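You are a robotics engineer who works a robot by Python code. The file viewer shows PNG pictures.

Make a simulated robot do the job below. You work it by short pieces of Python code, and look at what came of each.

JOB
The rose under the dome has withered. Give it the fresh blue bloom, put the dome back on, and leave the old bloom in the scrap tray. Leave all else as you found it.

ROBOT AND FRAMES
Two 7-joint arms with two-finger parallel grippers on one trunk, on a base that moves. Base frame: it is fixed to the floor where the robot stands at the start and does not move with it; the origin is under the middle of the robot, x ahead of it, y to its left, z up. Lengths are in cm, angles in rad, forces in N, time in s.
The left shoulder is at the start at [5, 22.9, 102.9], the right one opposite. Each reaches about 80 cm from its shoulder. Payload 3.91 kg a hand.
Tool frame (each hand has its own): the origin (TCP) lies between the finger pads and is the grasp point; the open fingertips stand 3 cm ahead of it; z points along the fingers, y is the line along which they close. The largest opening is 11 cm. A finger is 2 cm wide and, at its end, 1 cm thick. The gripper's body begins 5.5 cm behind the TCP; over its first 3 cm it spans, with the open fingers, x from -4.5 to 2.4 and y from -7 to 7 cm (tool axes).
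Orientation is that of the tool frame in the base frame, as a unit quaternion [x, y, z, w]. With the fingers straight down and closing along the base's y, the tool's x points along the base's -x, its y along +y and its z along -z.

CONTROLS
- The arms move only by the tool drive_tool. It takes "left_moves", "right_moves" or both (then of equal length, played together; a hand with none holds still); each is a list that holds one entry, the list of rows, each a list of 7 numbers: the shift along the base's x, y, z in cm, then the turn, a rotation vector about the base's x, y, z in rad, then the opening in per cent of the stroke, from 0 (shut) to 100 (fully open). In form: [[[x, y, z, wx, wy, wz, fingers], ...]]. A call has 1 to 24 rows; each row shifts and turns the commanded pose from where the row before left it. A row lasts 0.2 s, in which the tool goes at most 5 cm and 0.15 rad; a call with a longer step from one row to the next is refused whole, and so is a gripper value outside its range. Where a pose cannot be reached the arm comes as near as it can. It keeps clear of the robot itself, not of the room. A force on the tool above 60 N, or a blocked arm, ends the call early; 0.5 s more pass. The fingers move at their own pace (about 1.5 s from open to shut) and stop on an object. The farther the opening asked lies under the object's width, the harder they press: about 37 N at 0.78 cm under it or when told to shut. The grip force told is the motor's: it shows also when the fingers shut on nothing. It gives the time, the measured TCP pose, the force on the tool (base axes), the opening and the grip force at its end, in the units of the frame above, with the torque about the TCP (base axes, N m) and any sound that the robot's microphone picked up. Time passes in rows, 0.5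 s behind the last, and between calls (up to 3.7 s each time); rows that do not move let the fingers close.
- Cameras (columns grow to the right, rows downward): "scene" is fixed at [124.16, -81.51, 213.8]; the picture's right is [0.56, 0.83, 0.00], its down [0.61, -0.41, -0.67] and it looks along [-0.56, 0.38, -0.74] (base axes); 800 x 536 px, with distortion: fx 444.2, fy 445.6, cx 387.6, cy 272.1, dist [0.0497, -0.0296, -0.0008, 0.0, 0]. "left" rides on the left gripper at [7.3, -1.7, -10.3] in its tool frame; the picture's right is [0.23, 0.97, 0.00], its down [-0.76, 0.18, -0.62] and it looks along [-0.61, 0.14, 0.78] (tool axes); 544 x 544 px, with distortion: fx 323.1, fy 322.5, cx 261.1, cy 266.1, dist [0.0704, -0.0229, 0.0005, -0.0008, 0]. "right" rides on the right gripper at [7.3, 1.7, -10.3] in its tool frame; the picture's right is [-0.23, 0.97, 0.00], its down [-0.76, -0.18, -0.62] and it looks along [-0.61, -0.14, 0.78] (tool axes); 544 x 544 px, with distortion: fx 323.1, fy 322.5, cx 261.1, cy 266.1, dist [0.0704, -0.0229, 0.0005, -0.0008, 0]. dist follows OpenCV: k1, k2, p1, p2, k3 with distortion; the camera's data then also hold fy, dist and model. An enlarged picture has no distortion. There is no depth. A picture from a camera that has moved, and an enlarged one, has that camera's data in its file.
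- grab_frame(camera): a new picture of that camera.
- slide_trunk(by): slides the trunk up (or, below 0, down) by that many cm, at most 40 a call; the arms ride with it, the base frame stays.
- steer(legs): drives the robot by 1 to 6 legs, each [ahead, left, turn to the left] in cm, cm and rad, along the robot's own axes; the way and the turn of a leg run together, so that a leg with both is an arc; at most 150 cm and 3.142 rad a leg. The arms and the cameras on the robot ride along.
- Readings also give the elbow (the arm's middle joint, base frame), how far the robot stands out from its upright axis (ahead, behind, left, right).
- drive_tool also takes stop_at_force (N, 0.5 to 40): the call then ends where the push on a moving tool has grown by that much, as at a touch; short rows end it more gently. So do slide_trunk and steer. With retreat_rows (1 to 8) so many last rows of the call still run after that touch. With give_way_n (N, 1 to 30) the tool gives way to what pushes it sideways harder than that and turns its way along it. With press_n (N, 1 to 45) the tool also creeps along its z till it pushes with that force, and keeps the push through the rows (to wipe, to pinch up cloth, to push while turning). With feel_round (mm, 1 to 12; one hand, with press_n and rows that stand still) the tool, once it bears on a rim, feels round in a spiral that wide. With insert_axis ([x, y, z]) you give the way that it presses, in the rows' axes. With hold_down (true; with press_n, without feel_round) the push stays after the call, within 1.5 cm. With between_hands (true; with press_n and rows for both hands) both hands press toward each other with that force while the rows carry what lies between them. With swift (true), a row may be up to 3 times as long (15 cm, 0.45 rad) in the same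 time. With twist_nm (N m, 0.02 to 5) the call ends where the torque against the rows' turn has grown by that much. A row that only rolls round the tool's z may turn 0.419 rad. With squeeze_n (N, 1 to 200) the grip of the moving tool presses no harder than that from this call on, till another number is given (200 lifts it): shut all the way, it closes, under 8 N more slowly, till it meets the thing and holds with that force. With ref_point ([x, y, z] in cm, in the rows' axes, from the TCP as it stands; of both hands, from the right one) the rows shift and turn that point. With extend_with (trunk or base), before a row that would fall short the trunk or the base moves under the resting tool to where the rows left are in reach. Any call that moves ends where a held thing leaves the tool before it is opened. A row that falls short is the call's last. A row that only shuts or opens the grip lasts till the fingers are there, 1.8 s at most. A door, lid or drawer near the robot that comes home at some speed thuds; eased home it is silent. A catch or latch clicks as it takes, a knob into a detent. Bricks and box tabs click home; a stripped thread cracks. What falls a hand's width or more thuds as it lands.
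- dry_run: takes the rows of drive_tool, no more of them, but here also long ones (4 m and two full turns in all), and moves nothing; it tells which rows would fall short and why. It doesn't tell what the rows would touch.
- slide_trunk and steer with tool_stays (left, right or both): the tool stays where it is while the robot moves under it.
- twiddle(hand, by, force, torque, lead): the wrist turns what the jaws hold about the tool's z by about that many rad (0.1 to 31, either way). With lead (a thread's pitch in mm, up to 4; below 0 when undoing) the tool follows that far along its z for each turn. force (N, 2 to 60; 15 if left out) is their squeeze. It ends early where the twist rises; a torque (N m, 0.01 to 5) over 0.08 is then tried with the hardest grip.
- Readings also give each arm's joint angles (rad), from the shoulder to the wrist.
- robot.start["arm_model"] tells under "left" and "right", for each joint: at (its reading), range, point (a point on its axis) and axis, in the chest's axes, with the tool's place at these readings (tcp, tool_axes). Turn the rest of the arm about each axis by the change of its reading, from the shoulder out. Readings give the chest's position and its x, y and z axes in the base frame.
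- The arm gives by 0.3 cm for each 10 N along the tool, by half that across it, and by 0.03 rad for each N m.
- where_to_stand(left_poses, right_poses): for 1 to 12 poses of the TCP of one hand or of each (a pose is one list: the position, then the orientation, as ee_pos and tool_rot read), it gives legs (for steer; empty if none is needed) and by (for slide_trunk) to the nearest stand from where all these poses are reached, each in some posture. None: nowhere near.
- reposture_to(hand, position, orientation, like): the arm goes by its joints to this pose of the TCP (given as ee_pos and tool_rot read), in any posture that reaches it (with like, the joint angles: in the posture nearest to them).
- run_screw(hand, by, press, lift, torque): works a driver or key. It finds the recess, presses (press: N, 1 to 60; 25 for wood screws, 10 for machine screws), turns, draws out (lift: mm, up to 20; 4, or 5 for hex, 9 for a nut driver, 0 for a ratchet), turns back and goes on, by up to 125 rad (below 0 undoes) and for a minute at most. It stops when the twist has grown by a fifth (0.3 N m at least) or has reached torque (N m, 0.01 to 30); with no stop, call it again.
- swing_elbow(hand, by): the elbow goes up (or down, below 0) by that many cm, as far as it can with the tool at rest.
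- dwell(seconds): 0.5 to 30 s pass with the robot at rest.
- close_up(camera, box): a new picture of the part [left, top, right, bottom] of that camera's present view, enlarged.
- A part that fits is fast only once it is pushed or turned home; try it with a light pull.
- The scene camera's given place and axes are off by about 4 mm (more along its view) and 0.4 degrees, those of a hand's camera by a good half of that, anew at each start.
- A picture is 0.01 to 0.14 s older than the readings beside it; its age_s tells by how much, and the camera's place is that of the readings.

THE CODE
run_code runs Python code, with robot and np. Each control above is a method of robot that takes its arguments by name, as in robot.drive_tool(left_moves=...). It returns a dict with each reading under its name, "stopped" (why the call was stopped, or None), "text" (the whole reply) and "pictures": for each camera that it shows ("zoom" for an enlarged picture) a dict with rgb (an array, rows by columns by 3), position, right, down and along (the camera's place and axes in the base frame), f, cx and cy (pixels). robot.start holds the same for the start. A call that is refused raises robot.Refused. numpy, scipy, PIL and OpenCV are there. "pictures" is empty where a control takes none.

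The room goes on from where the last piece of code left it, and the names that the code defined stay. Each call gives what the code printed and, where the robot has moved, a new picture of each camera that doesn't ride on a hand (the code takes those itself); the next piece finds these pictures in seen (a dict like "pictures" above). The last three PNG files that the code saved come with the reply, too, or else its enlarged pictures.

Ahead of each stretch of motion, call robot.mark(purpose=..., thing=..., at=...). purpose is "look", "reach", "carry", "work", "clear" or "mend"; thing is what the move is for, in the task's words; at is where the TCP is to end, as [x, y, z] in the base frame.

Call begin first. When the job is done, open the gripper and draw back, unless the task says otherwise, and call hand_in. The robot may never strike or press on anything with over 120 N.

Request:
begin()

```text
The code runs in /workdir/runs/start0.
clock: 0.0
left_ee_pos: [31.41, 32.67, 109.49]
left_tool_rot: [0.0, 1.0, -0.001, 0.0]
left_contact_force: [0.4, 0.3, -0.1]
left_torque: [0.0, 0.0, 0.01]
left_grip_width: 10.98
left_grip_force: 0.1
left_joint angles: [0.052, 2.217, 0.452, 1.93, 2.361, -1.731, 0.564]
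left_elbow: [5.78, 47.02, 122.25]
right_ee_pos: [48.11, -0.78, 102.25]
right_tool_rot: [0.001, 1.0, 0.0, -0.001]
right_contact_force: [0.4, -0.5, -0.8]
right_torque: [-0.03, -0.02, -0.03]
right_grip_width: 11.0
right_grip_force: 0.1
right_joint angles: [1.78, 0.143, -1.262, 1.251, -1.47, 1.953, -1.981]
right_elbow: [34.93, -25.43, 110.14]
trunk travel left (down, up): [-24.9, 25.4]
robot x, y, heading: [-0.08, 0.08, -0.006]
stands out: [52.6, 29.5, 54.6, 32.3]
chest position: [-0.01, -0.07, 102.9]
chest axes: [[1.0, 0.0, 0.0], [0.0, 1.0, 0.0], [0.0, 0.0, 1.0]]
at 0 s; pictures: scene
```

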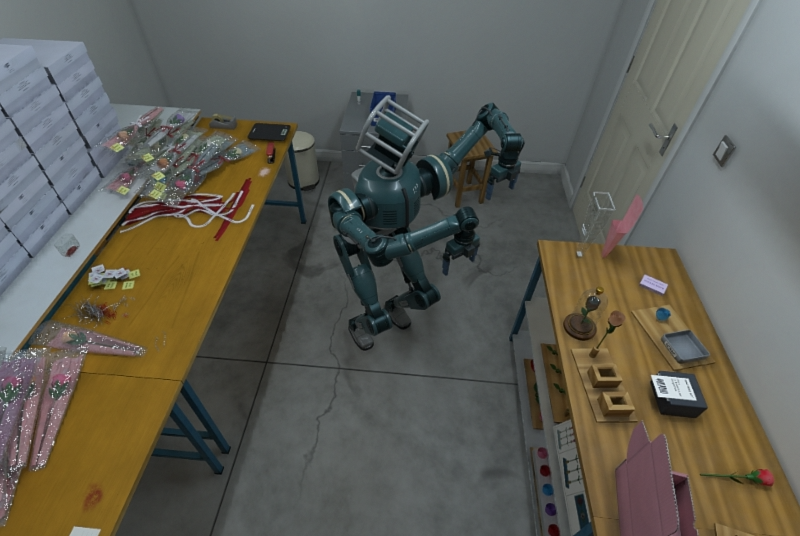

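```python
from PIL import Image
print(robot.start.keys())
def save(p,name):
    Image.fromarray(np.array(p['rgb']).astype(np.uint8)).save(name)
r=robot.close_up(camera='scene',box=[540,240,740,440])
z1=r['pictures']['zoom'];save(z1,'z1.png');print({k:v for k,v in z1.items() if k!='rgb'},z1['rgb'].shape)
r=robot.close_up(camera='scene',box=[550,275,650,375])
z2=r['pictures']['zoom'];save(z2,'z2.png')
r=robot.close_up(camera='scene',box=[625,290,725,390])
z3=r['pictures']['zoom'];save(z3,'z3.png')
print(robot.start['arm_model'])
```

```text
dict_keys(['stopped', 'text', 'clock', 'left_ee_pos', 'left_tool_rot', 'left_contact_force', 'left_torque', 'left_grip_width', 'left_grip_force', 'left_joint angles', 'left_elbow', 'right_ee_pos', 'right_tool_rot', 'right_contact_force', 'right_torque', 'right_grip_width', 'right_grip_force', 'right_joint angles', 'right_elbow', 'trunk travel left (down, up)', 'robot x, y, heading', 'stands out', 'chest position', 'chest axes', 'pictures', 'arm_model'])
{'position': array([124.16, -81.51, 213.8 ]), 'right': array([0.5583, 0.8296, 0.    ]), 'down': array([ 0.6135, -0.4128, -0.6732]), 'along': array([-0.5585,  0.3759, -0.7394]), 'f': 1209.0, 'cx': -275.9, 'cy': 86.5, 'age_s': 0.106} (538, 800, 3)
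{'left': {'at': [0.05219, 2.21674, 0.45256, 1.92964, 2.36143, -1.73084, 0.56304], 'range': [[-1.15192, 2.96706], [-0.40143, 2.56563], [-2.56563, 2.56563], [0.03491, 2.51327], [-2.86234, 2.86234], [-2.00713, 2.00713], [-3.00197, 3.00197]], 'point': [[5.0, 16.46, 0.0], [5.0, 22.9, 0.0], [4.71, 30.33, 5.59], [5.79, 47.13, 19.42], [14.36, 43.38, 22.36], [31.39, 32.63, 25.61], [31.39, 32.63, 20.11]], 'axis': [[0.0, -1.0, 0.0], [0.9986, 0.0, 0.0521], [0.0314, -0.7986, -0.6011], [0.4742, 0.5413, -0.6944], [-0.8348, 0.5269, -0.1594], [-0.5337, -0.8456, -0.0001], [0.0, -0.0001, 1.0]], 'slides': [False, False, False, False, False, False, False], 'tcp': [31.39, 32.63, 6.61], 'tool_axes': [[-1.0, -0.0001, 0.0], [-0.0001, 1.0, 0.0001], [0.0, 0.0001, -1.0]]}, 'right': {'at': [1.78041, 0.14329, -1.26257, 1.25105, -1.47009, 1.9525, -1.98008], 'range': [[-1.15192, 2.96706], [-0.40143, 2.56563], [-2.56563, 2.56563], [0.03491, 2.51327], [-2.86234, 2.86234], [-2.00713, 2.00713], [-3.00197, 3.00197]], 'point': [[5.0, -16.46, 0.0], [5.0, -22.9, 0.0], [14.0, -24.23, 1.92], [35.15, -25.44, 7.04], [40.5, -18.14, 10.81], [48.06, -0.79, 18.42], [48.07, -0.79, 12.92]], 'axis': [[0.0, -1.0, 0.0], [0.2082, 0.0, -0.9781], [0.9681, -0.1428, 0.206], [-0.2407, -0.3003, 0.923], [0.3707, 0.8504, 0.3734], [-0.9167, 0.3996, -0.0002], [0.0005, 0.0007, -1.0]], 'slides': [False, False, False, False, False, False, False], 'tcp': [48.07, -0.78, -0.58], 'tool_axes': [[-1.0, 0.0018, -0.0005], [0.0018, 1.0, 0.0007], [0.0005, 0.0007, -1.0]]}}
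at 0 s; pictures: z1.png, z2.png, z3.png
```

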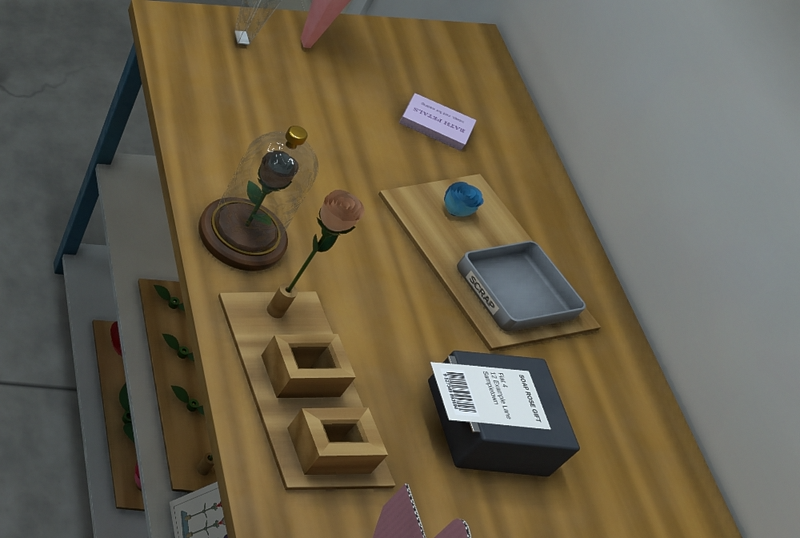

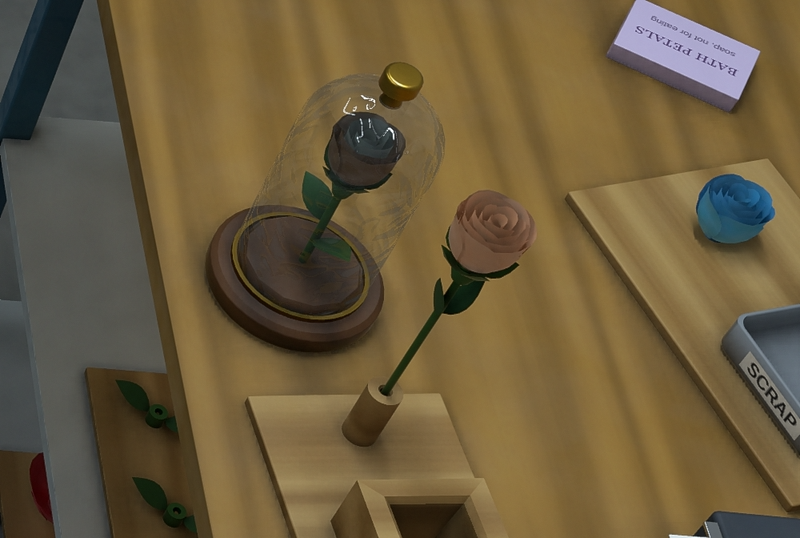

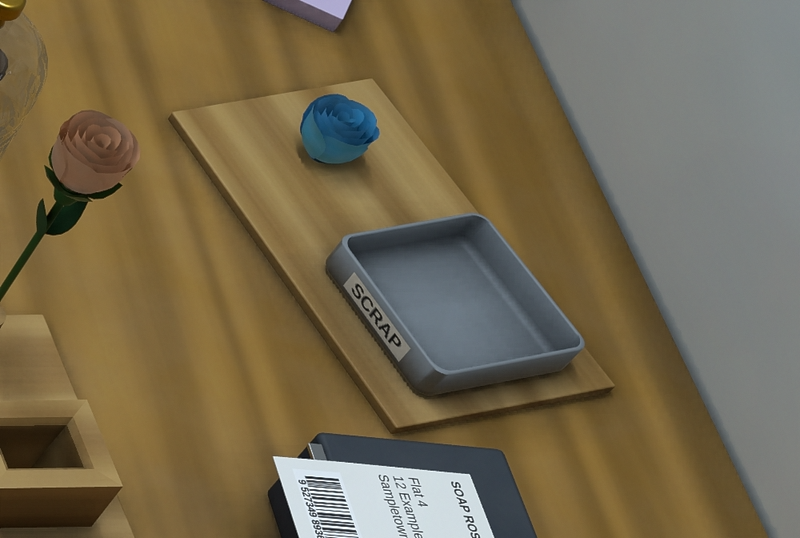

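```python
L0=robot.grab_frame(camera='left')['pictures']['left'];save(L0,'l.png')
R0=robot.grab_frame(camera='right')['pictures']['right'];save(R0,'r.png')
S0=robot.grab_frame(camera='scene')['pictures']['scene']
for p in (L0,R0,S0): print({k:v for k,v in p.items() if k!='rgb'})
r=robot.close_up(camera='scene',box=[560,280,625,345])
z4=r['pictures']['zoom'];save(z4,'z4.png')
```

```text
{'position': array([ 24.09,  30.85, 119.87]), 'right': array([-0.2273,  0.9738, -0.0013]), 'down': array([0.7617, 0.1786, 0.6228]), 'along': array([ 0.6068,  0.1406, -0.7823]), 'f': 323.1, 'cx': 261.1, 'cy': 266.1, 'fy': 322.5, 'dist': array([ 0.0704, -0.0229,  0.0005, -0.0008,  0.    ]), 'model': 'radial', 'age_s': 0.05}
{'position': array([ 40.64,   0.9 , 112.63]), 'right': array([2.295e-01, 9.733e-01, 6.000e-04]), 'down': array([ 0.7604, -0.1796,  0.6242]), 'along': array([ 0.6077, -0.1428, -0.7812]), 'f': 323.1, 'cx': 261.1, 'cy': 266.1, 'fy': 322.5, 'dist': array([ 0.0704, -0.0229,  0.0005, -0.0008,  0.    ]), 'model': 'radial', 'age_s': 0.039}
{'position': array([124.16, -81.51, 213.8 ]), 'right': array([0.5583, 0.8296, 0.    ]), 'down': array([ 0.6135, -0.4128, -0.6732]), 'along': array([-0.5585,  0.3759, -0.7394]), 'f': 444.2, 'cx': 387.6, 'cy': 272.1, 'fy': 445.6, 'dist': array([ 0.0497, -0.0296, -0.0008,  0.    ,  0.    ]), 'model': 'radial', 'age_s': 0.106}
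at 0 s; pictures: l.png, r.png, z4.png
```

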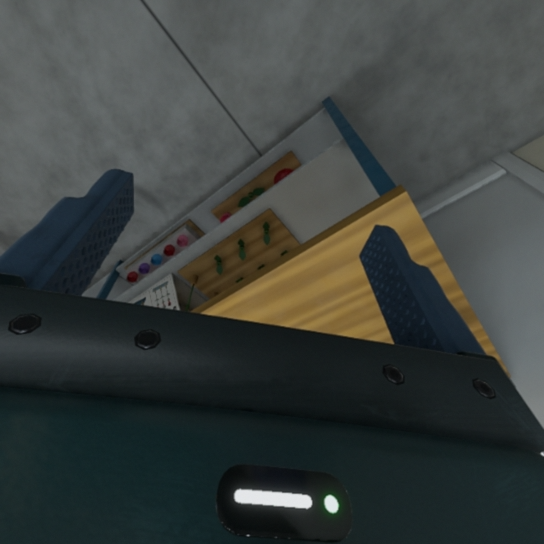

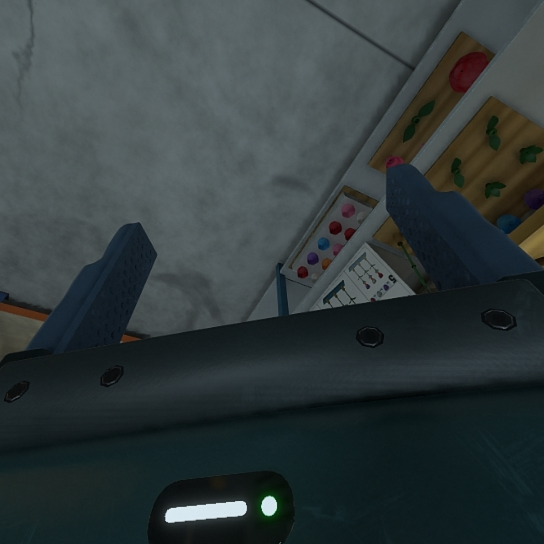

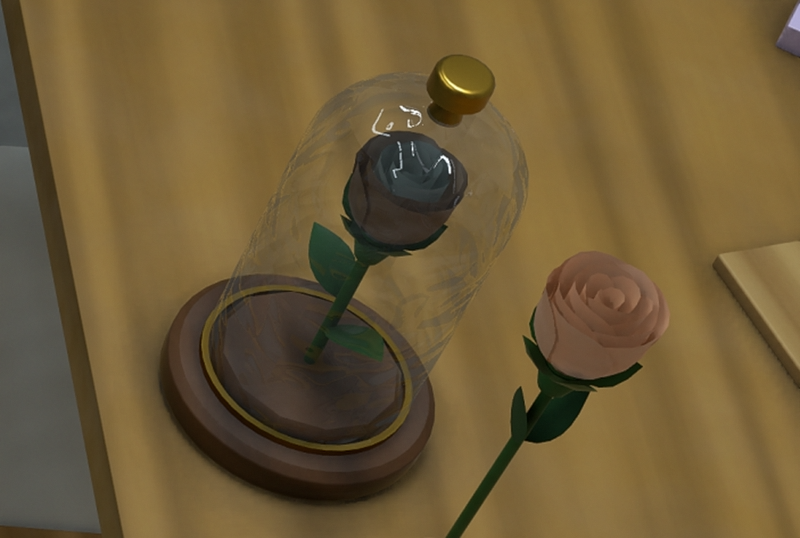

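```python
import cv2
def ray(p,u,v):
    if 'dist' in p and p.get('dist') is not None:
        K=np.array([[p['f'],0,p['cx']],[0,p.get('fy',p['f']),p['cy']],[0,0,1]])
        x,y=cv2.undistortPoints(np.array([[[u,v]]],float),K,np.array(p['dist'],float))[0,0]
    else:
        x=(u-p['cx'])/p['f'];y=(v-p['cy'])/p.get('fy',p['f'])
    d=np.array(p['along'])+x*np.array(p['right'])+y*np.array(p['down'])
    return np.array(p['position'],float),d/np.linalg.norm(d)
def onz(p,u,v,z):
    o,d=ray(p,u,v);return o+d*(z-o[2])/d[2]
def tri(*obs):
    A=np.zeros((3,3));b=np.zeros(3);rs=[]
    for p,u,v in obs:
        o,d=ray(p,u,v);M=np.eye(3)-np.outer(d,d);A+=M;b+=M@o;rs.append((o,M))
    X=np.linalg.solve(A,b)
    return X,[round(float(np.linalg.norm(M@(X-o))),2) for o,M in rs]
def proj(p,X):
    X=np.array(X,float)-np.array(p['position'])
    x=X@np.array(p['right'])/(X@np.array(p['along']));y=X@np.array(p['down'])/(X@np.array(p['along']))
    if p.get('dist') is not None:
        k1,k2,p1,p2,k3=p['dist'];r2=x*x+y*y;f=1+k1*r2+k2*r2**2+k3*r2**3
        x,y=x*f+2*p1*x*y+p2*(r2+2*x*x),y*f+p1*(r2+2*y*y)+2*p2*x*y
    return np.stack([x*p['f']+p['cx'],y*p.get('fy',p['f'])+p['cy']],-1)
np.set_printoptions(precision=3,suppress=True)
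def cu(cam,box,name):
    p=robot.close_up(camera=cam,box=box)['pictures']['zoom'];save(p,name);return p
a=cu('left',[300,80,440,220],'a.png')
b=cu('scene',[500,220,600,320],'b.png')
c=cu('right',[290,210,430,350],'c.png')
print(a['rgb'].shape)
```

```text
(544, 544, 3)
at 0 s; pictures: a.png, b.png, c.png
```

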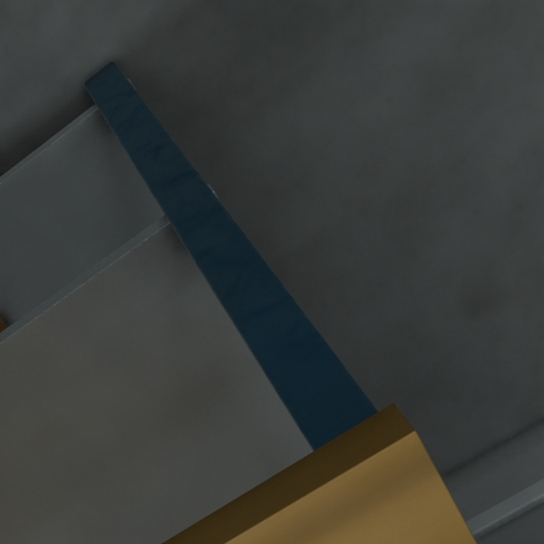

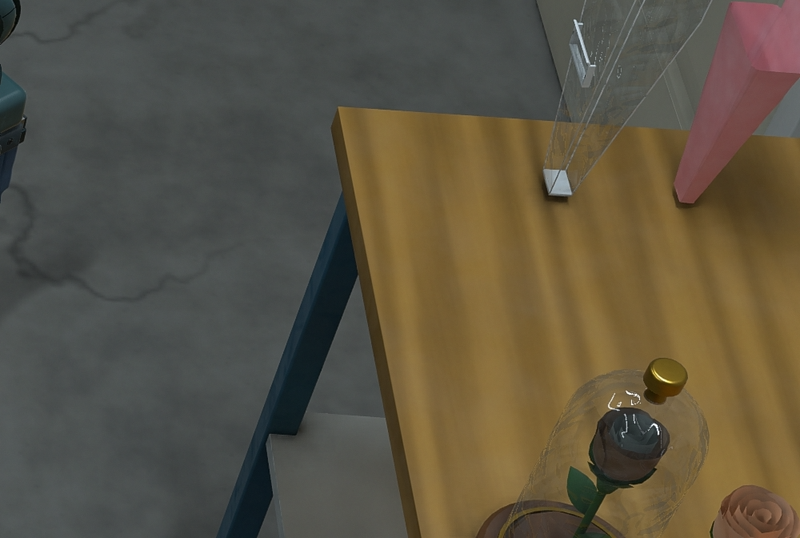

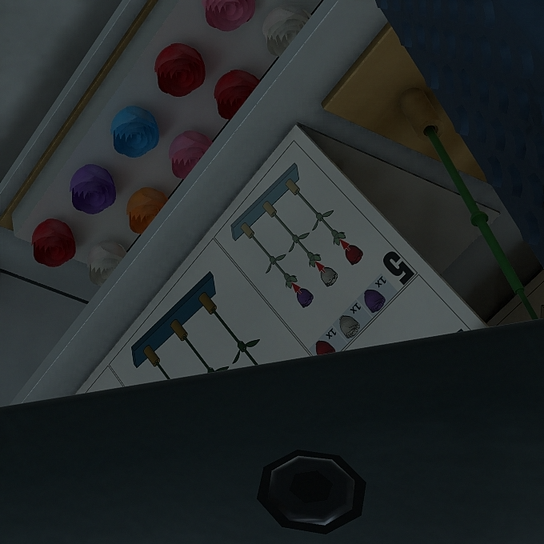

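```python
X,e=tri((a,415,431),(b,339,107));print(X,e)
print(tri((a,394,404),(b,331,128)))
H=X[2]
for H in (X[2],):
    print('H',H)
    for n,p,u,v,dz in [('edge near',S0,597,535,0),('far corner',S0,675,248,0),('far edge',S0,800,505,0),('dome base ctr',z4,310,360,2),('dome base bottom',z4,296,390,0),
      ('blue',z3,338,140,2.5),('blueboard1',z3,171,113,1),('bb2',z3,372,79,1),('bb3',z3,613,385,1),('bb4',z3,394,428,1),
      ('tray1',z3,343,237,3.5),('tray2',z3,482,213,3.5),('tray3',z3,586,345,3.5),('tray4',z3,440,375,3.5),
      ('pinkholder',z2,360,430,1),('jig1',z2,248,397,1),('jig2',z2,441,394,1),('soap',z2,683,60,1.5),('vase',b,557,185,0),('pinkcone',b,686,200,0),('giftbox',z1,505,410,5),('pinkbox',S0,622,535,0)]:
        print(n,onz(p,u,v,H+dz))
```

```text
[40.471 57.041 74.177] [0.03, 0.03]
(array([40.45 , 57.002, 71.748]), [0.06, 0.06])
H 74.1765118790741
edge near [131.101 -17.172  74.177]
far corner [ 77.487 102.272  74.177]
far edge [158.385  36.835  74.177]
dome base ctr [82.595 34.354 76.177]
dome base bottom [82.755 34.162 74.177]
blue [97.349 61.984 76.677]
blueboard1 [88.939 55.793 75.177]
bb2 [95.138 70.536 75.177]
bb3 [119.043  60.571  75.177]
bb4 [112.923  45.785  75.177]
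tray1 [102.605  53.912  77.677]
tray2 [106.704  63.513  77.677]
tray3 [116.493  59.421  77.677]
tray4 [112.499  49.47   77.677]
pinkholder [93.597 27.329 75.177]
jig1 [87.708 23.175 75.177]
jig2 [94.793 34.126 75.177]
soap [86.069 73.277 75.677]
vase [56.857 64.873 74.177]
pinkcone [63.832 72.185 74.177]
giftbox [119.221  35.802  79.177]
pinkbox [134.858 -11.506  74.177]
at 0 s; pictures: none, as the robot has not moved
```

```python
def onvert(p,u,v,xy):
    o,d=ray(p,u,v);t=((np.array(xy)-o[:2])@d[:2])/(d[:2]@d[:2]);X=o+t*d
    return X,np.linalg.norm(X[:2]-xy)
print(z4['f'],z4['cx'],z4['cy'])
def fitcirc(P):
    P=np.array(P)[:,:2];A=np.c_[2*P,np.ones(len(P))];s=np.linalg.lstsq(A,(P**2).sum(1),rcond=None)[0]
    r=np.sqrt(s[2]+s[0]**2+s[1]**2);return s[:2],r,np.linalg.norm(P-s[:2],axis=1)-r
ring=[(205,345),(226,298),(280,287),(365,317),(409,390),(385,438),(330,448),(250,417),(217,381)]
for z in (75.7,76.2,76.7):
    c_,r_,e=fitcirc([onz(z4,u,v,z) for u,v in ring]);print(z,c_,r_,e)
c_,r_,e=fitcirc([onz(z4,u,v,76.2) for u,v in ring])
for n,u,v in [('stem bottom',310,359),('knob top',464,74),('knob bottom',456,95),('neck',444,114),('bloom top',417,165),('calyx',370,253),('bloom mid',405,195)]:
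    print(n,onvert(z4,u,v,c_))
dist=np.array(z4['along'])@(np.array([*c_,95])-z4['position']);print('cm/px',dist/z4['f'])
a=cu('scene',[580,283,615,318],'a.png')
b=cu('scene',[648,300,678,330],'b.png')
c=cu('scene',[560,305,600,345],'c.png')
```

```text
3712.9 -1296.3 -65.7
75.7 [82.584 34.391] 4.4835868619370505 [-0.007  0.154 -0.031 -0.071 -0.05   0.119  0.026 -0.074 -0.073]
76.2 [82.734 33.971] 4.467353745131526 [-0.007  0.154 -0.031 -0.071 -0.05   0.119  0.026 -0.074 -0.073]
76.7 [82.885 33.552] 4.451120628324544 [-0.007  0.153 -0.031 -0.07  -0.05   0.118  0.026 -0.074 -0.072]
stem bottom (array([82.714, 33.964, 76.693]), np.float64(0.02153829885845544))
knob top (array([82.685, 33.954, 96.644]), np.float64(0.05214472676441682))
knob bottom (array([82.793, 33.992, 95.374]), np.float64(0.0618796845296255))
neck (array([82.74 , 33.974, 94.097]), np.float64(0.006142610361397207))
bloom top (array([82.764, 33.982, 90.72 ]), np.float64(0.031292841895138666))
calyx (array([82.793, 33.992, 84.62 ]), np.float64(0.062169087406080153))
bloom mid (array([82.904, 34.032, 88.783]), np.float64(0.18030348459231196))
cm/px 0.04158109859924629
at 0 s; pictures: a.png, b.png, c.png
```

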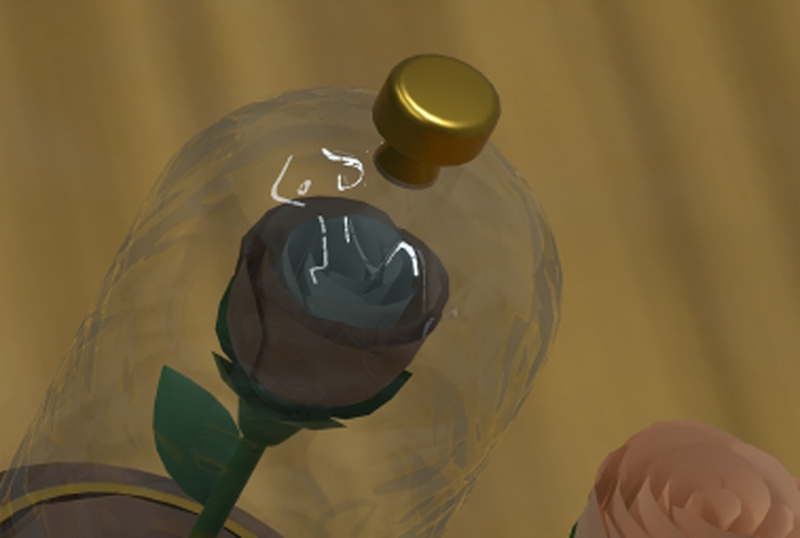

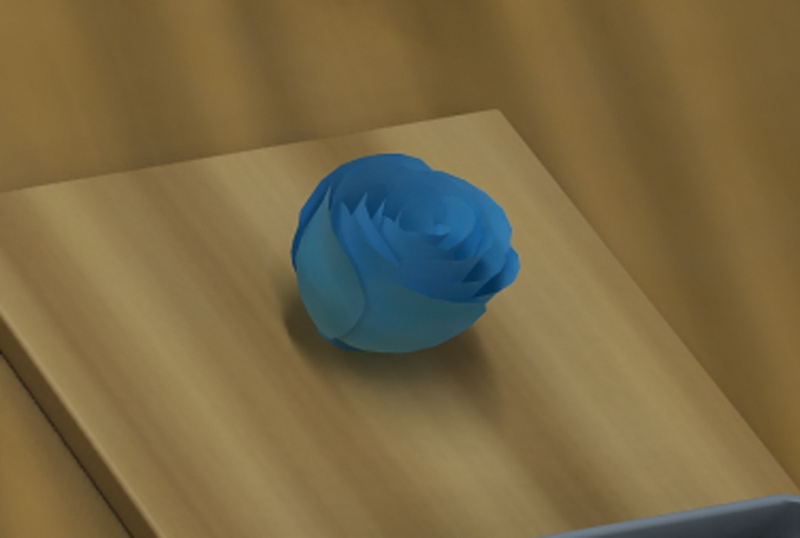

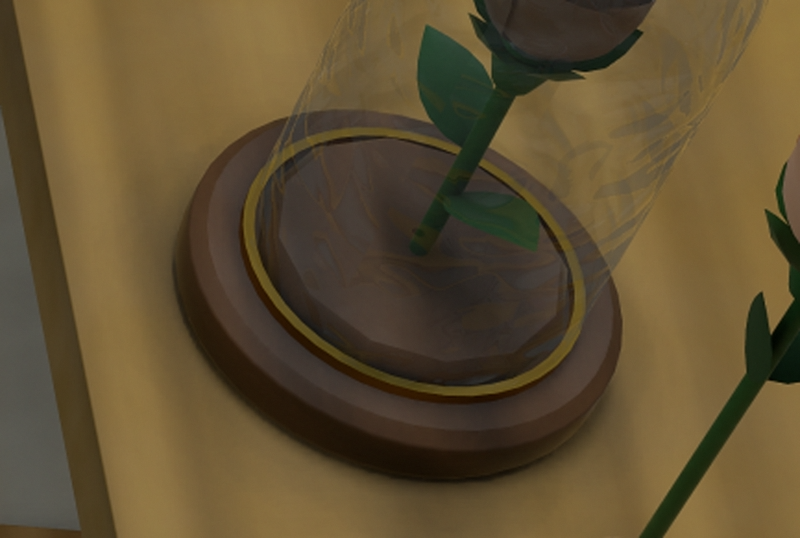

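```python
a=cu('scene',[310,190,480,360],'a.png')
b=cu('scene',[560,180,660,270],'b.png')
C=np.array([40.47,57.04]);TH=np.arctan2(131.1-40.47,57.04+17.17)
U=np.array([np.cos(TH),np.sin(TH)]);V=np.array([-U[1],U[0]]);print(TH)
def T(u,v,z=None):
    p=C+u*U+v*V
    return p if z is None else np.array([*p,z])
def uv(p): return np.array([(np.array(p[:2])-C)@U,(np.array(p[:2])-C)@V,*p[2:]])
print('pink top',onvert(z2,500,215,[93.6,27.33]))
from scipy.spatial.transform import Rotation as Rot
def down(yaw,tilt=0):
    return Rot.from_euler('z',yaw)*Rot.from_euler('y',-tilt)*Rot.from_quat([0,1,0,0])
q=list(down(TH).as_quat())
print(robot.where_to_stand(left_poses=[[82.7,34,88.5]+q,[97.35,62,77.5]+q,[109,56,80]+q],right_poses=[[82.7,34,96]+q,[82.7,34,114]+q])['text'])
```

```text
0.8846823899636016
pink top (array([93.805, 27.387, 99.079]), np.float64(0.21287351084205858))
legs: None
by: None
at 0 s; pictures: scene, a.png, b.png
```

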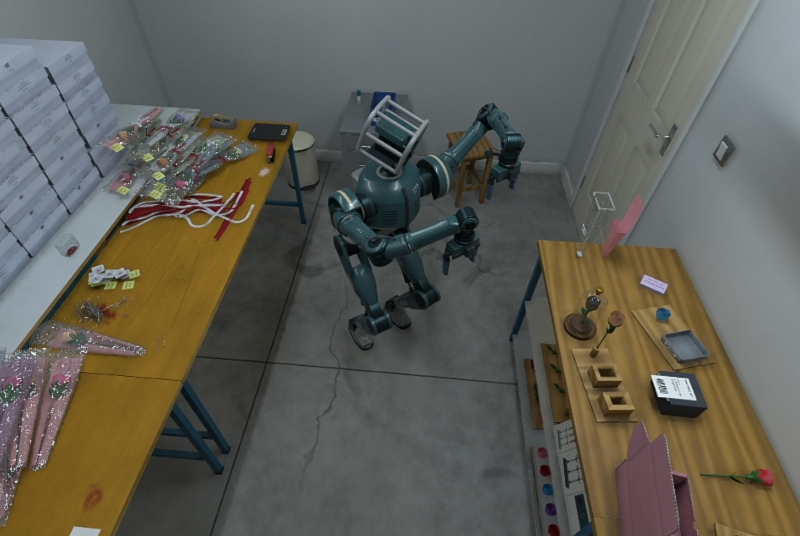

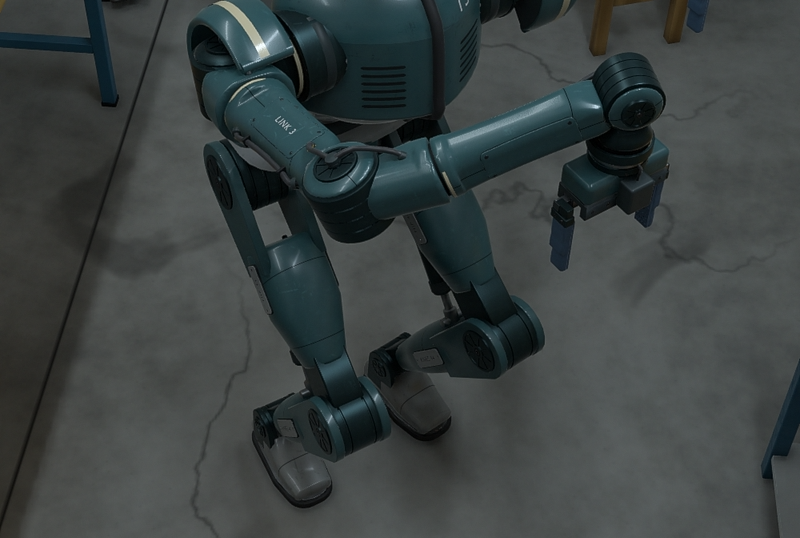

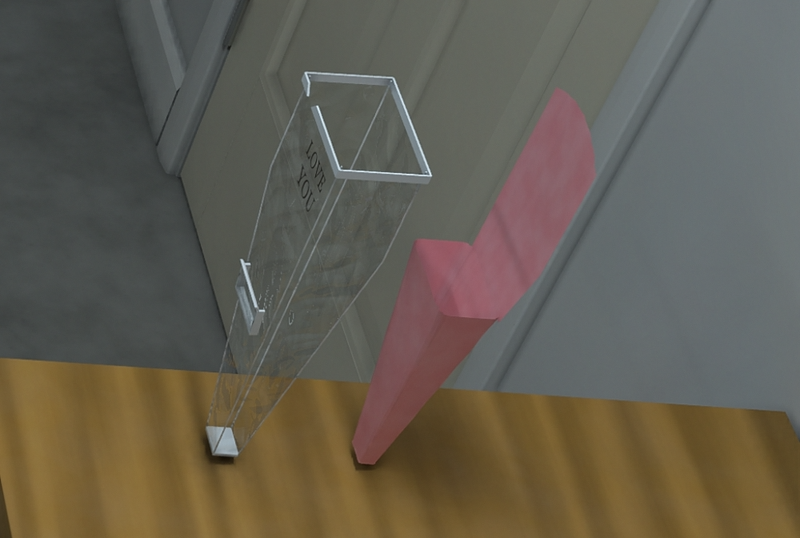

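```python
print('toe R',onz(a,312,505,0),'toe L',onz(a,438,440,0))
def ony(p,u,v,y):
    o,d=ray(p,u,v);return o+d*(y-o[1])/d[1]
for y in (-17,-15): print('knee R outer face',ony(a,322,432,y),'L inner face',ony(a,481,352,y+22))
print('vase top',uv(onvert(b,366,125,[56.86,64.87])[0]),'cone',uv(onvert(b,560,90,[65.5,74.5])[0]))
for tilt in (0,.3,.5,.7):
    q=[float(x) for x in down(TH-.3,tilt).as_quat()];q0=[float(x) for x in down(TH+.5).as_quat()]
    print(tilt,robot.where_to_stand(left_poses=[[82.7,34,88.5]+q,[97.35,62,77.5]+q,[109,56,80]+q],right_poses=[[82.7,34,96]+q0,[82.7,34,114]+q0])['text'])
    print(tilt,robot.where_to_stand(left_poses=[[82.7,34,88.5]+q,[97.35,62,77.5]+q])['text'])
```

```text
toe R [  5.045 -15.081   0.   ] toe L [ 6.162 11.512  0.   ]
knee R outer face [ 13.113 -17.     33.098] L inner face [23.589  5.    48.542]
knee R outer face [  9.671 -15.     27.496] L inner face [21.264  7.    44.721]
vase top [ 16.478  -7.738 103.623] cone [ 27.514  -7.263 106.899]
0 legs: None
by: None
0 legs: [[45.0, 15.0, 0.0], [0.0, 0.0, -0.262]]
by: 0.0
0.3 legs: None
by: None
0.3 legs: [[45.0, 15.0, 0.0]]
by: 0.0
0.5 legs: [[52.5, 7.5, 0.0], [0.0, 0.0, 0.262]]
by: 10.0
0.5 legs: [[45.0, 7.5, 0.0]]
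by: 0.0
0.7 legs: [[45.0, 15.0, 0.0], [0.0, 0.0, 0.262]]
by: 0.0
0.7 legs: [[37.5, 15.0, 0.0]]
by: 0.0
at 0 s; pictures: scene
```

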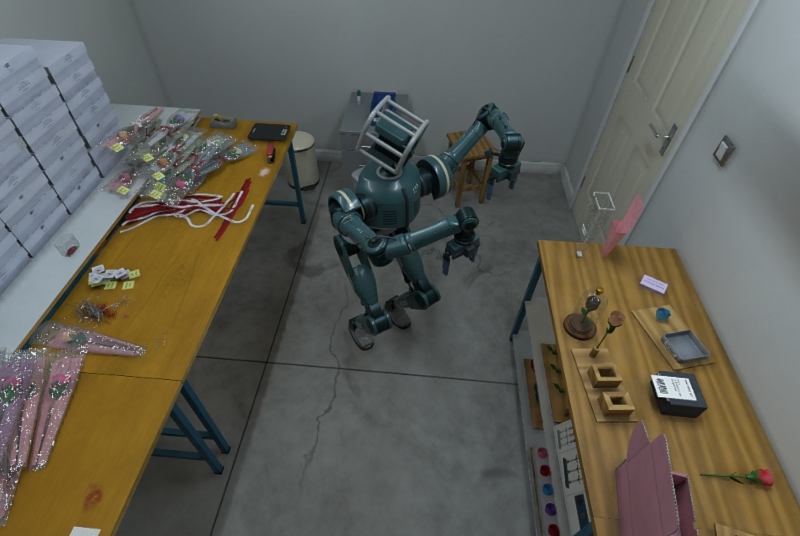

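```python
a=robot.close_up(camera='left',box=[300,80,440,220])['pictures']['zoom']
b=robot.close_up(camera='scene',box=[500,220,600,320])['pictures']['zoom']
X,e=tri((a,167,215),(b,268,435));print('shelf corner',uv(X),e)
print('card',uv(onz(S0,555,427,X[2])),uv(onz(S0,566,495,X[2])))
from scipy.optimize import least_squares
AM=robot.start['arm_model']
def fk(h,q):
    m=AM[h];R=np.eye(3);t=np.zeros(3);pts=[]
    for i in range(7):
        p=np.array(m['point'][i]);pts.append(R@p+t)
        Ri=Rot.from_rotvec(np.array(m['axis'][i])*(q[i]-m['at'][i])).as_matrix()
        t=R@(p-Ri@p)+t;R=R@Ri
    return R@np.array(m['tcp'])+t,R@np.array(m['tool_axes']).T,np.array(pts)
def track(h,q,ch,psi,poses,n=15):
    Rz=Rot.from_euler('z',psi);out=[];q=np.array(q,float);lo,hi=np.array(AM[h]['range']).T
    for P,Rw in poses:
        p1=Rz.inv().apply(P-ch);R1=Rz.inv()*Rw
        p0,R0,_=fk(h,q);R0=Rot.from_matrix(R0);w=(R1*R0.inv()).as_rotvec()
        for s in np.linspace(0,1,n+1)[1:]:
            pt=p0+s*(p1-p0);Rt=Rot.from_rotvec(w*s)*R0;q0=np.clip(q,lo+1e-3,hi-1e-3)
            def f(x):
                p,R,_=fk(h,x);return np.r_[p-pt,30*(Rot.from_matrix(R)*Rt.inv()).as_rotvec(),0.5*(x-q0)]
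            q=least_squares(f,q0,bounds=(lo,hi),max_nfev=15).x
        p,R,pts=fk(h,q);W=Rz.apply(pts)+ch
        out.append((q.copy(),np.linalg.norm(p-p1),uv(W[3]),uv(W[5])))
    return out
print(uv([82.73,33.97]),uv([97.35,62]),uv([109.6,56.6]),uv([93.7,27.35]))
for (uc,vc,dp,tz) in [(-25,-42,0.1,13)]:
    ch=T(uc,vc,102.9+tz);psi=TH+dp;Rr=down(TH,0.4)
    print('stand',ch,psi)
    for o in track('right',AM['right']['at'],ch,psi,[(T(12,-70,112),down(TH,.2)),(T(8,-47,105),Rr),(T(8.4,-47,90),Rr),(T(8.4,-47,100),Rr),(T(41,-53,79),Rr),(T(39.4,-41,79),Rr),(T(8.4,-47,97),Rr),(T(8.4,-47,90),Rr)],6): print(*o)
    print()
    Rl=down(TH-.4,0.0)
    for o in track('left',AM['left']['at'],ch,psi,[(T(9,-47,97.5),Rl),(T(9,-47,115),Rl),(T(20,-26,112),Rl),(T(20,-26,95.5),Rl),(T(10,-26,102),Rl),(T(7,-40,79),down(TH-1.1,1.0))],6): print(*o)
```

```text
shelf corner [ 2.479 -3.395 34.53 ] [0.13, 0.13]
card [  7.15  -69.144  34.53 ] [  6.948 -94.972  34.53 ]
[  8.924 -47.313] [ 39.873 -40.867] [ 43.456 -53.766] [ 10.752 -59.994]
stand [ 57.128  11.089 115.9  ] 0.9846823899636016
[ 1.634  1.335 -1.063  2.232 -1.371  1.901 -2.125] 0.0037656820778585415 [ -5.956 -92.989 117.443] [  8.228 -69.991 130.623]
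[ 1.628  0.503 -1.341  2.393 -1.723  1.865 -1.213] 0.0029432073864470803 [ 11.466 -74.67  117.975] [  0.602 -47.006 122.501]
[ 1.348  0.529 -1.722  2.364 -2.265  1.676 -1.196] 0.0014653865142051448 [ 10.532 -75.446 109.479] [  1.    -47.002 107.501]
[ 1.534  0.52  -1.471  2.411 -1.905  1.803 -1.21 ] 0.0010680385029134725 [ 11.364 -75.12  115.089] [  1.    -47.003 117.499]
[ 1.238  0.359 -1.622  0.955 -2.054  0.975 -2.269] 0.013476483586047916 [ 11.086 -70.471 106.106] [ 33.585 -52.996  96.503]
[ 1.237  0.049 -1.635  0.748 -2.091  1.025 -2.163] 0.0022448999023009873 [ 11.371 -60.884 105.6  ] [ 31.999 -40.997  96.501]
[ 1.467  0.525 -1.54   2.411 -2.02   1.776 -1.207] 0.003812722143938544 [ 11.189 -75.254 113.082] [  1.004 -47.004 114.498]
[ 1.339  0.53  -1.714  2.364 -2.268  1.683 -1.201] 0.000676300089779814 [ 10.466 -75.483 109.255] [  1.    -47.003 107.501]

[-1.152  2.566  1.267  2.226  1.796 -1.065  1.072] 13.244921035141543 [  0.98   -1.015 126.345] [  5.995 -29.764 119.114]
[-1.009  2.566  1.571  2.077  2.117 -1.357  1.012] 12.108569950324732 [ -1.024  -1.294 130.328] [  5.401 -30.583 132.518]
[-1.152  2.566  1.482  1.649  1.93  -1.659  0.578] 1.167111153717853 [  0.858  -1.098 126.748] [ 19.011 -24.714 130.836]
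[-1.152  2.566  1.017  1.821  1.848 -1.145  0.595] 2.558976145125818 [  1.043  -0.833 125.883] [ 17.992 -23.332 115.373]
[-0.966  2.519  1.075  2.112  1.943 -1.241  0.805] 0.0007214259693779835 [ -1.984   0.061 130.01 ] [ 10.002 -25.998 121.   ]
[-1.152  2.566  0.402  2.332 -0.881 -0.418  2.387] 13.068250146836446 [  0.829  -0.08  124.961] [  1.06  -18.22  100.985]
at 0 s; pictures: 028_zoom.png, 029_zoom.png
```

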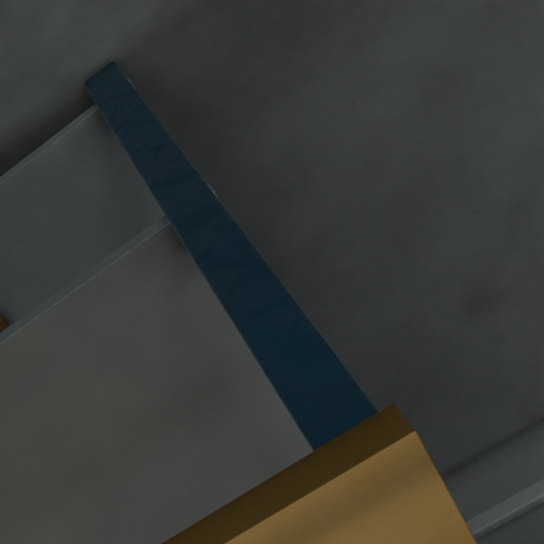

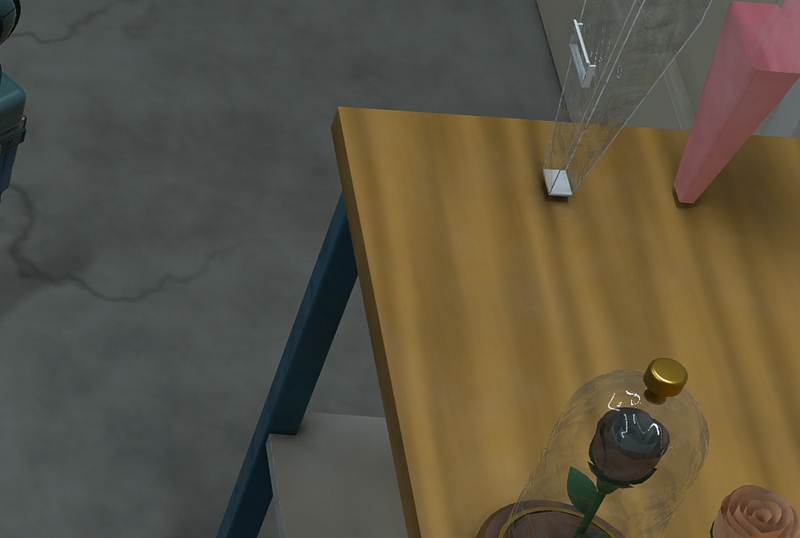

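```python
def show(r):
    print('stopped',r['stopped'],'t',r.get('clock'))
    for h in ('left','right'):
        print(h,'pos',np.array(r[h+'_ee_pos']),'uv',uv(r[h+'_ee_pos']),'F',np.array(r[h+'_contact_force']),'M',np.array(r[h+'_torque']),'w',r[h+'_grip_width'],'gf',r[h+'_grip_force'],'\n   elbow uv',uv(r[h+'_elbow']),'q',np.array(r[h+'_joint angles']),'rot',np.array(r[h+'_tool_rot']))
    print('base',r['robot x, y, heading'],'chest',r['chest position'],uv(r['chest position']))
    known=('left_','right_','clock','trunk','robot x','stands','chest')
    print([l for l in r['text'].split('\n') if not l.startswith(known)])
robot.mark(purpose='reach',thing='dome',at=[82.7,34.0,97.5])
cur=robot.slide_trunk(by=13);show(cur)
a=cu('scene',[310,190,480,360],'a.png')
```

```text
stopped None t 2.2
left pos [ 31.55  32.57 122.38] uv [-24.584  -8.601 122.38 ] F [ 0.2  0.5 -0.2] M [-0.02 -0.03  0.04] w 10.98 gf 0.0 
   elbow uv [-29.767  20.617 135.42 ] q [ 0.052  2.217  0.45   1.932  2.36  -1.728  0.564] rot [ 0.     1.    -0.001  0.   ]
right pos [ 48.01  -0.8  115.2 ] uv [-39.975 -42.477 115.2  ] F [-0.7 -0.5 -0.3] M [ 0.    0.02 -0.04] w 11.0 gf 0.0 
   elbow uv [-67.302 -48.091 122.83 ] q [ 1.78   0.145 -1.265  1.255 -1.47   1.95  -1.977] rot [ 0.001  1.     0.    -0.001]
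base [-0.08, 0.08, -0.006] chest [0.06, 0.02, 115.98] [-69.718  -4.858 115.98 ]
[]
at 2 s; pictures: scene, a.png
```

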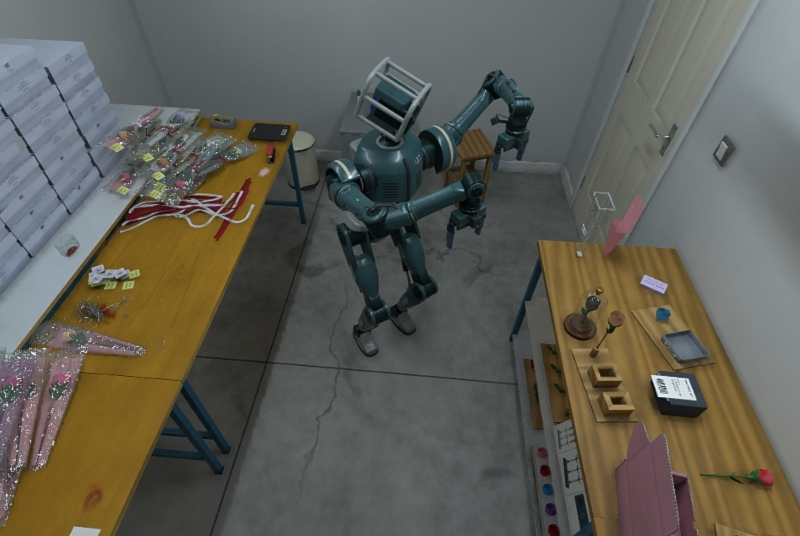

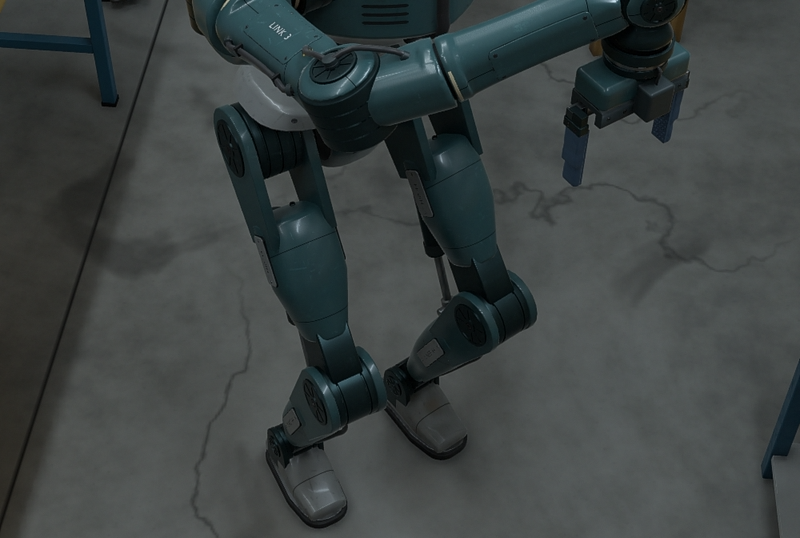

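```python
print('toe R',onz(a,328,526,0),'toe L',onz(a,452,459,0))
for w in (4,5,6,7): print(w,'knee R outer face',ony(a,316,401,-13.3-w),'L inner face',ony(a,470,325,13.3-w))
ch=T(-25,-42,115.9);psi=TH+.1
Rl=down(TH-.4,0.0)
q=np.array(AM['right']['at'])
for s in [(1,1,1,1,1,1,1),(1,1,-1,1,-1,1,-1),(1,1,-1,1,1,1,1),(1,1,-1,1,-1,-1,-1),(1,1,1,1,1,-1,1),(1,1,1,1,1,1,-1)]:
    p,R,_=fk('left',q*np.array(s));print(s,p,R[:,0],R[:,2])
```

```text
toe R [ 10.235 -15.044   0.   ] toe L [10.977 11.187  0.   ]
4 knee R outer face [ 12.274 -17.3    40.448] L inner face [15.408  9.3   43.771]
5 knee R outer face [ 14.017 -18.3    43.148] L inner face [16.606  8.3   45.643]
6 knee R outer face [ 15.759 -19.3    45.847] L inner face [17.803  7.3   47.516]
7 knee R outer face [ 17.502 -20.3    48.547] L inner face [19.001  6.3   49.388]
(1, 1, 1, 1, 1, 1, 1) [48.075  0.772 -0.575] [-1.    -0.002 -0.   ] [ 0.    -0.001 -1.   ]
(1, 1, -1, 1, -1, 1, -1) [40.281 55.996 -2.247] [-0.961 -0.275  0.008] [ 0.008 -0.058 -0.998]
(1, 1, -1, 1, 1, 1, 1) [34.815 45.469 30.774] [-0.887 -0.131 -0.443] [-0.279 -0.612  0.74 ]
(1, 1, -1, 1, -1, -1, -1) [38.291 44.892 31.167] [-0.874  0.42   0.244] [-0.096 -0.642  0.76 ]
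(1, 1, 1, 1, 1, -1, 1) [42.814 12.852 32.139] [-0.726 -0.63   0.276] [-0.276  0.634  0.722]
(1, 1, 1, 1, 1, 1, -1) [48.074  0.775 -0.575] [ 0.682  0.731 -0.001] [ 0.    -0.001 -1.   ]
at 2 s; pictures: none, as the robot has not moved
```

```python
print('shelf stem',uv(onz(R0,400,243,36)))
x0,y0,h0=cur['robot x, y, heading']
P=T(-26,-41.5)-np.array([x0,y0]);th=TH+0.08-h0
Pl=Rot.from_euler('z',-h0-th/2).apply([*P,0])[:2]/np.sinc(th/2/np.pi)
print(P,Pl,th)
cur=robot.steer(legs=[[float(Pl[0]),float(Pl[1]),float(th)]]);show(cur)
def grab(c,name=None):
    p=robot.grab_frame(camera=c)['pictures'][c]
    if name: save(p,name)
    return p
L1=grab('left','l.png');R1=grab('right','r.png')
```

```text
shelf stem [ 15.377 -65.805  36.   ]
[56.187 10.552] [ 56.93  -17.219] 0.9706823899636016
stopped stopped in leg 1: the robot was blocked (the scanner: something stands in the base's way); the commanded pose is now the measured one t 9.9
left pos [ 46.37  53.92 122.49] uv [  1.324  -6.542 122.49 ] F [0.1 0.5 0.6] M [ 0.    0.02 -0.02] w 10.98 gf 0.1 
   elbow uv [-25.008   6.549 135.44 ] q [ 0.052  2.217  0.452  1.93   2.361 -1.73   0.562] rot [-0.453  0.891  0.     0.001]
right pos [ 83.23  47.66 115.32] uv [ 19.833 -39.027 115.32 ] F [-0.1 -0.9 -0.2] M [-0.01  0.   -0.02] w 11.0 gf 0.1 
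   elbow uv [  8.201 -64.125 122.97 ] q [ 1.782  0.145 -1.264  1.251 -1.47   1.951 -1.981] rot [-0.452  0.892  0.     0.   ]
base [53.97, 8.9, 0.939] chest [54.05, 9.3, 115.91] [-28.334 -40.752 115.91 ]
['stops so far: 1', "stopped in leg 1: the robot was blocked (the scanner: something stands in the base's way); the commanded pose is now the measured one"]
at 10 s; pictures: scene, l.png, r.png
```

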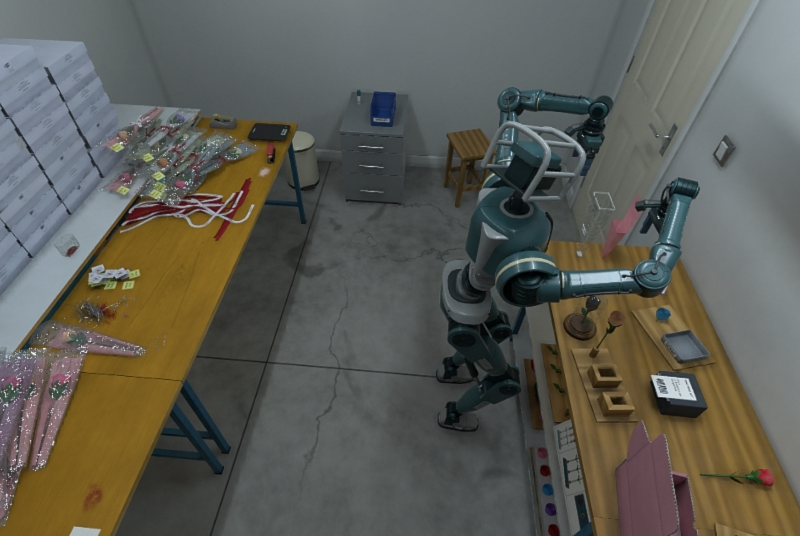

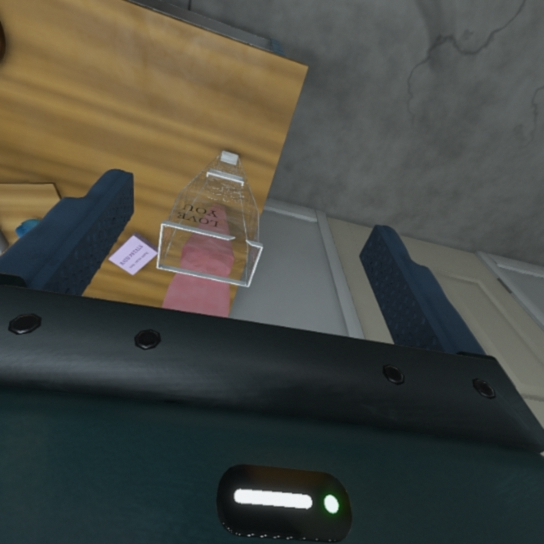

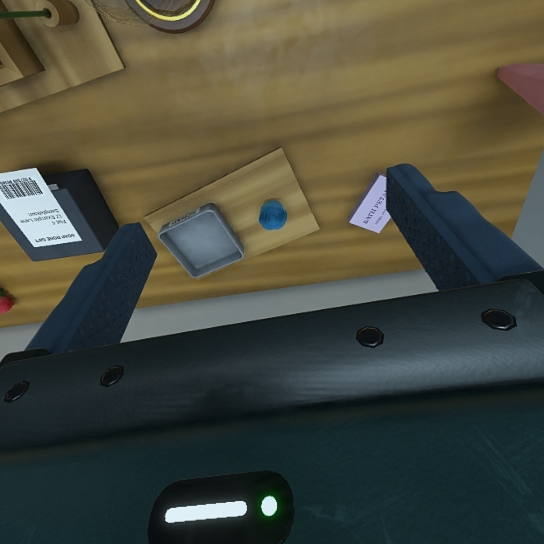

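```python
Ra=cu('right',[135,120,335,320],'a.png')
Rb=cu('right',[243,185,303,245],'b.png')
Sb=cu('scene',[648,300,678,330],'c.png')
```

```text
at 10 s; pictures: a.png, b.png, c.png
```

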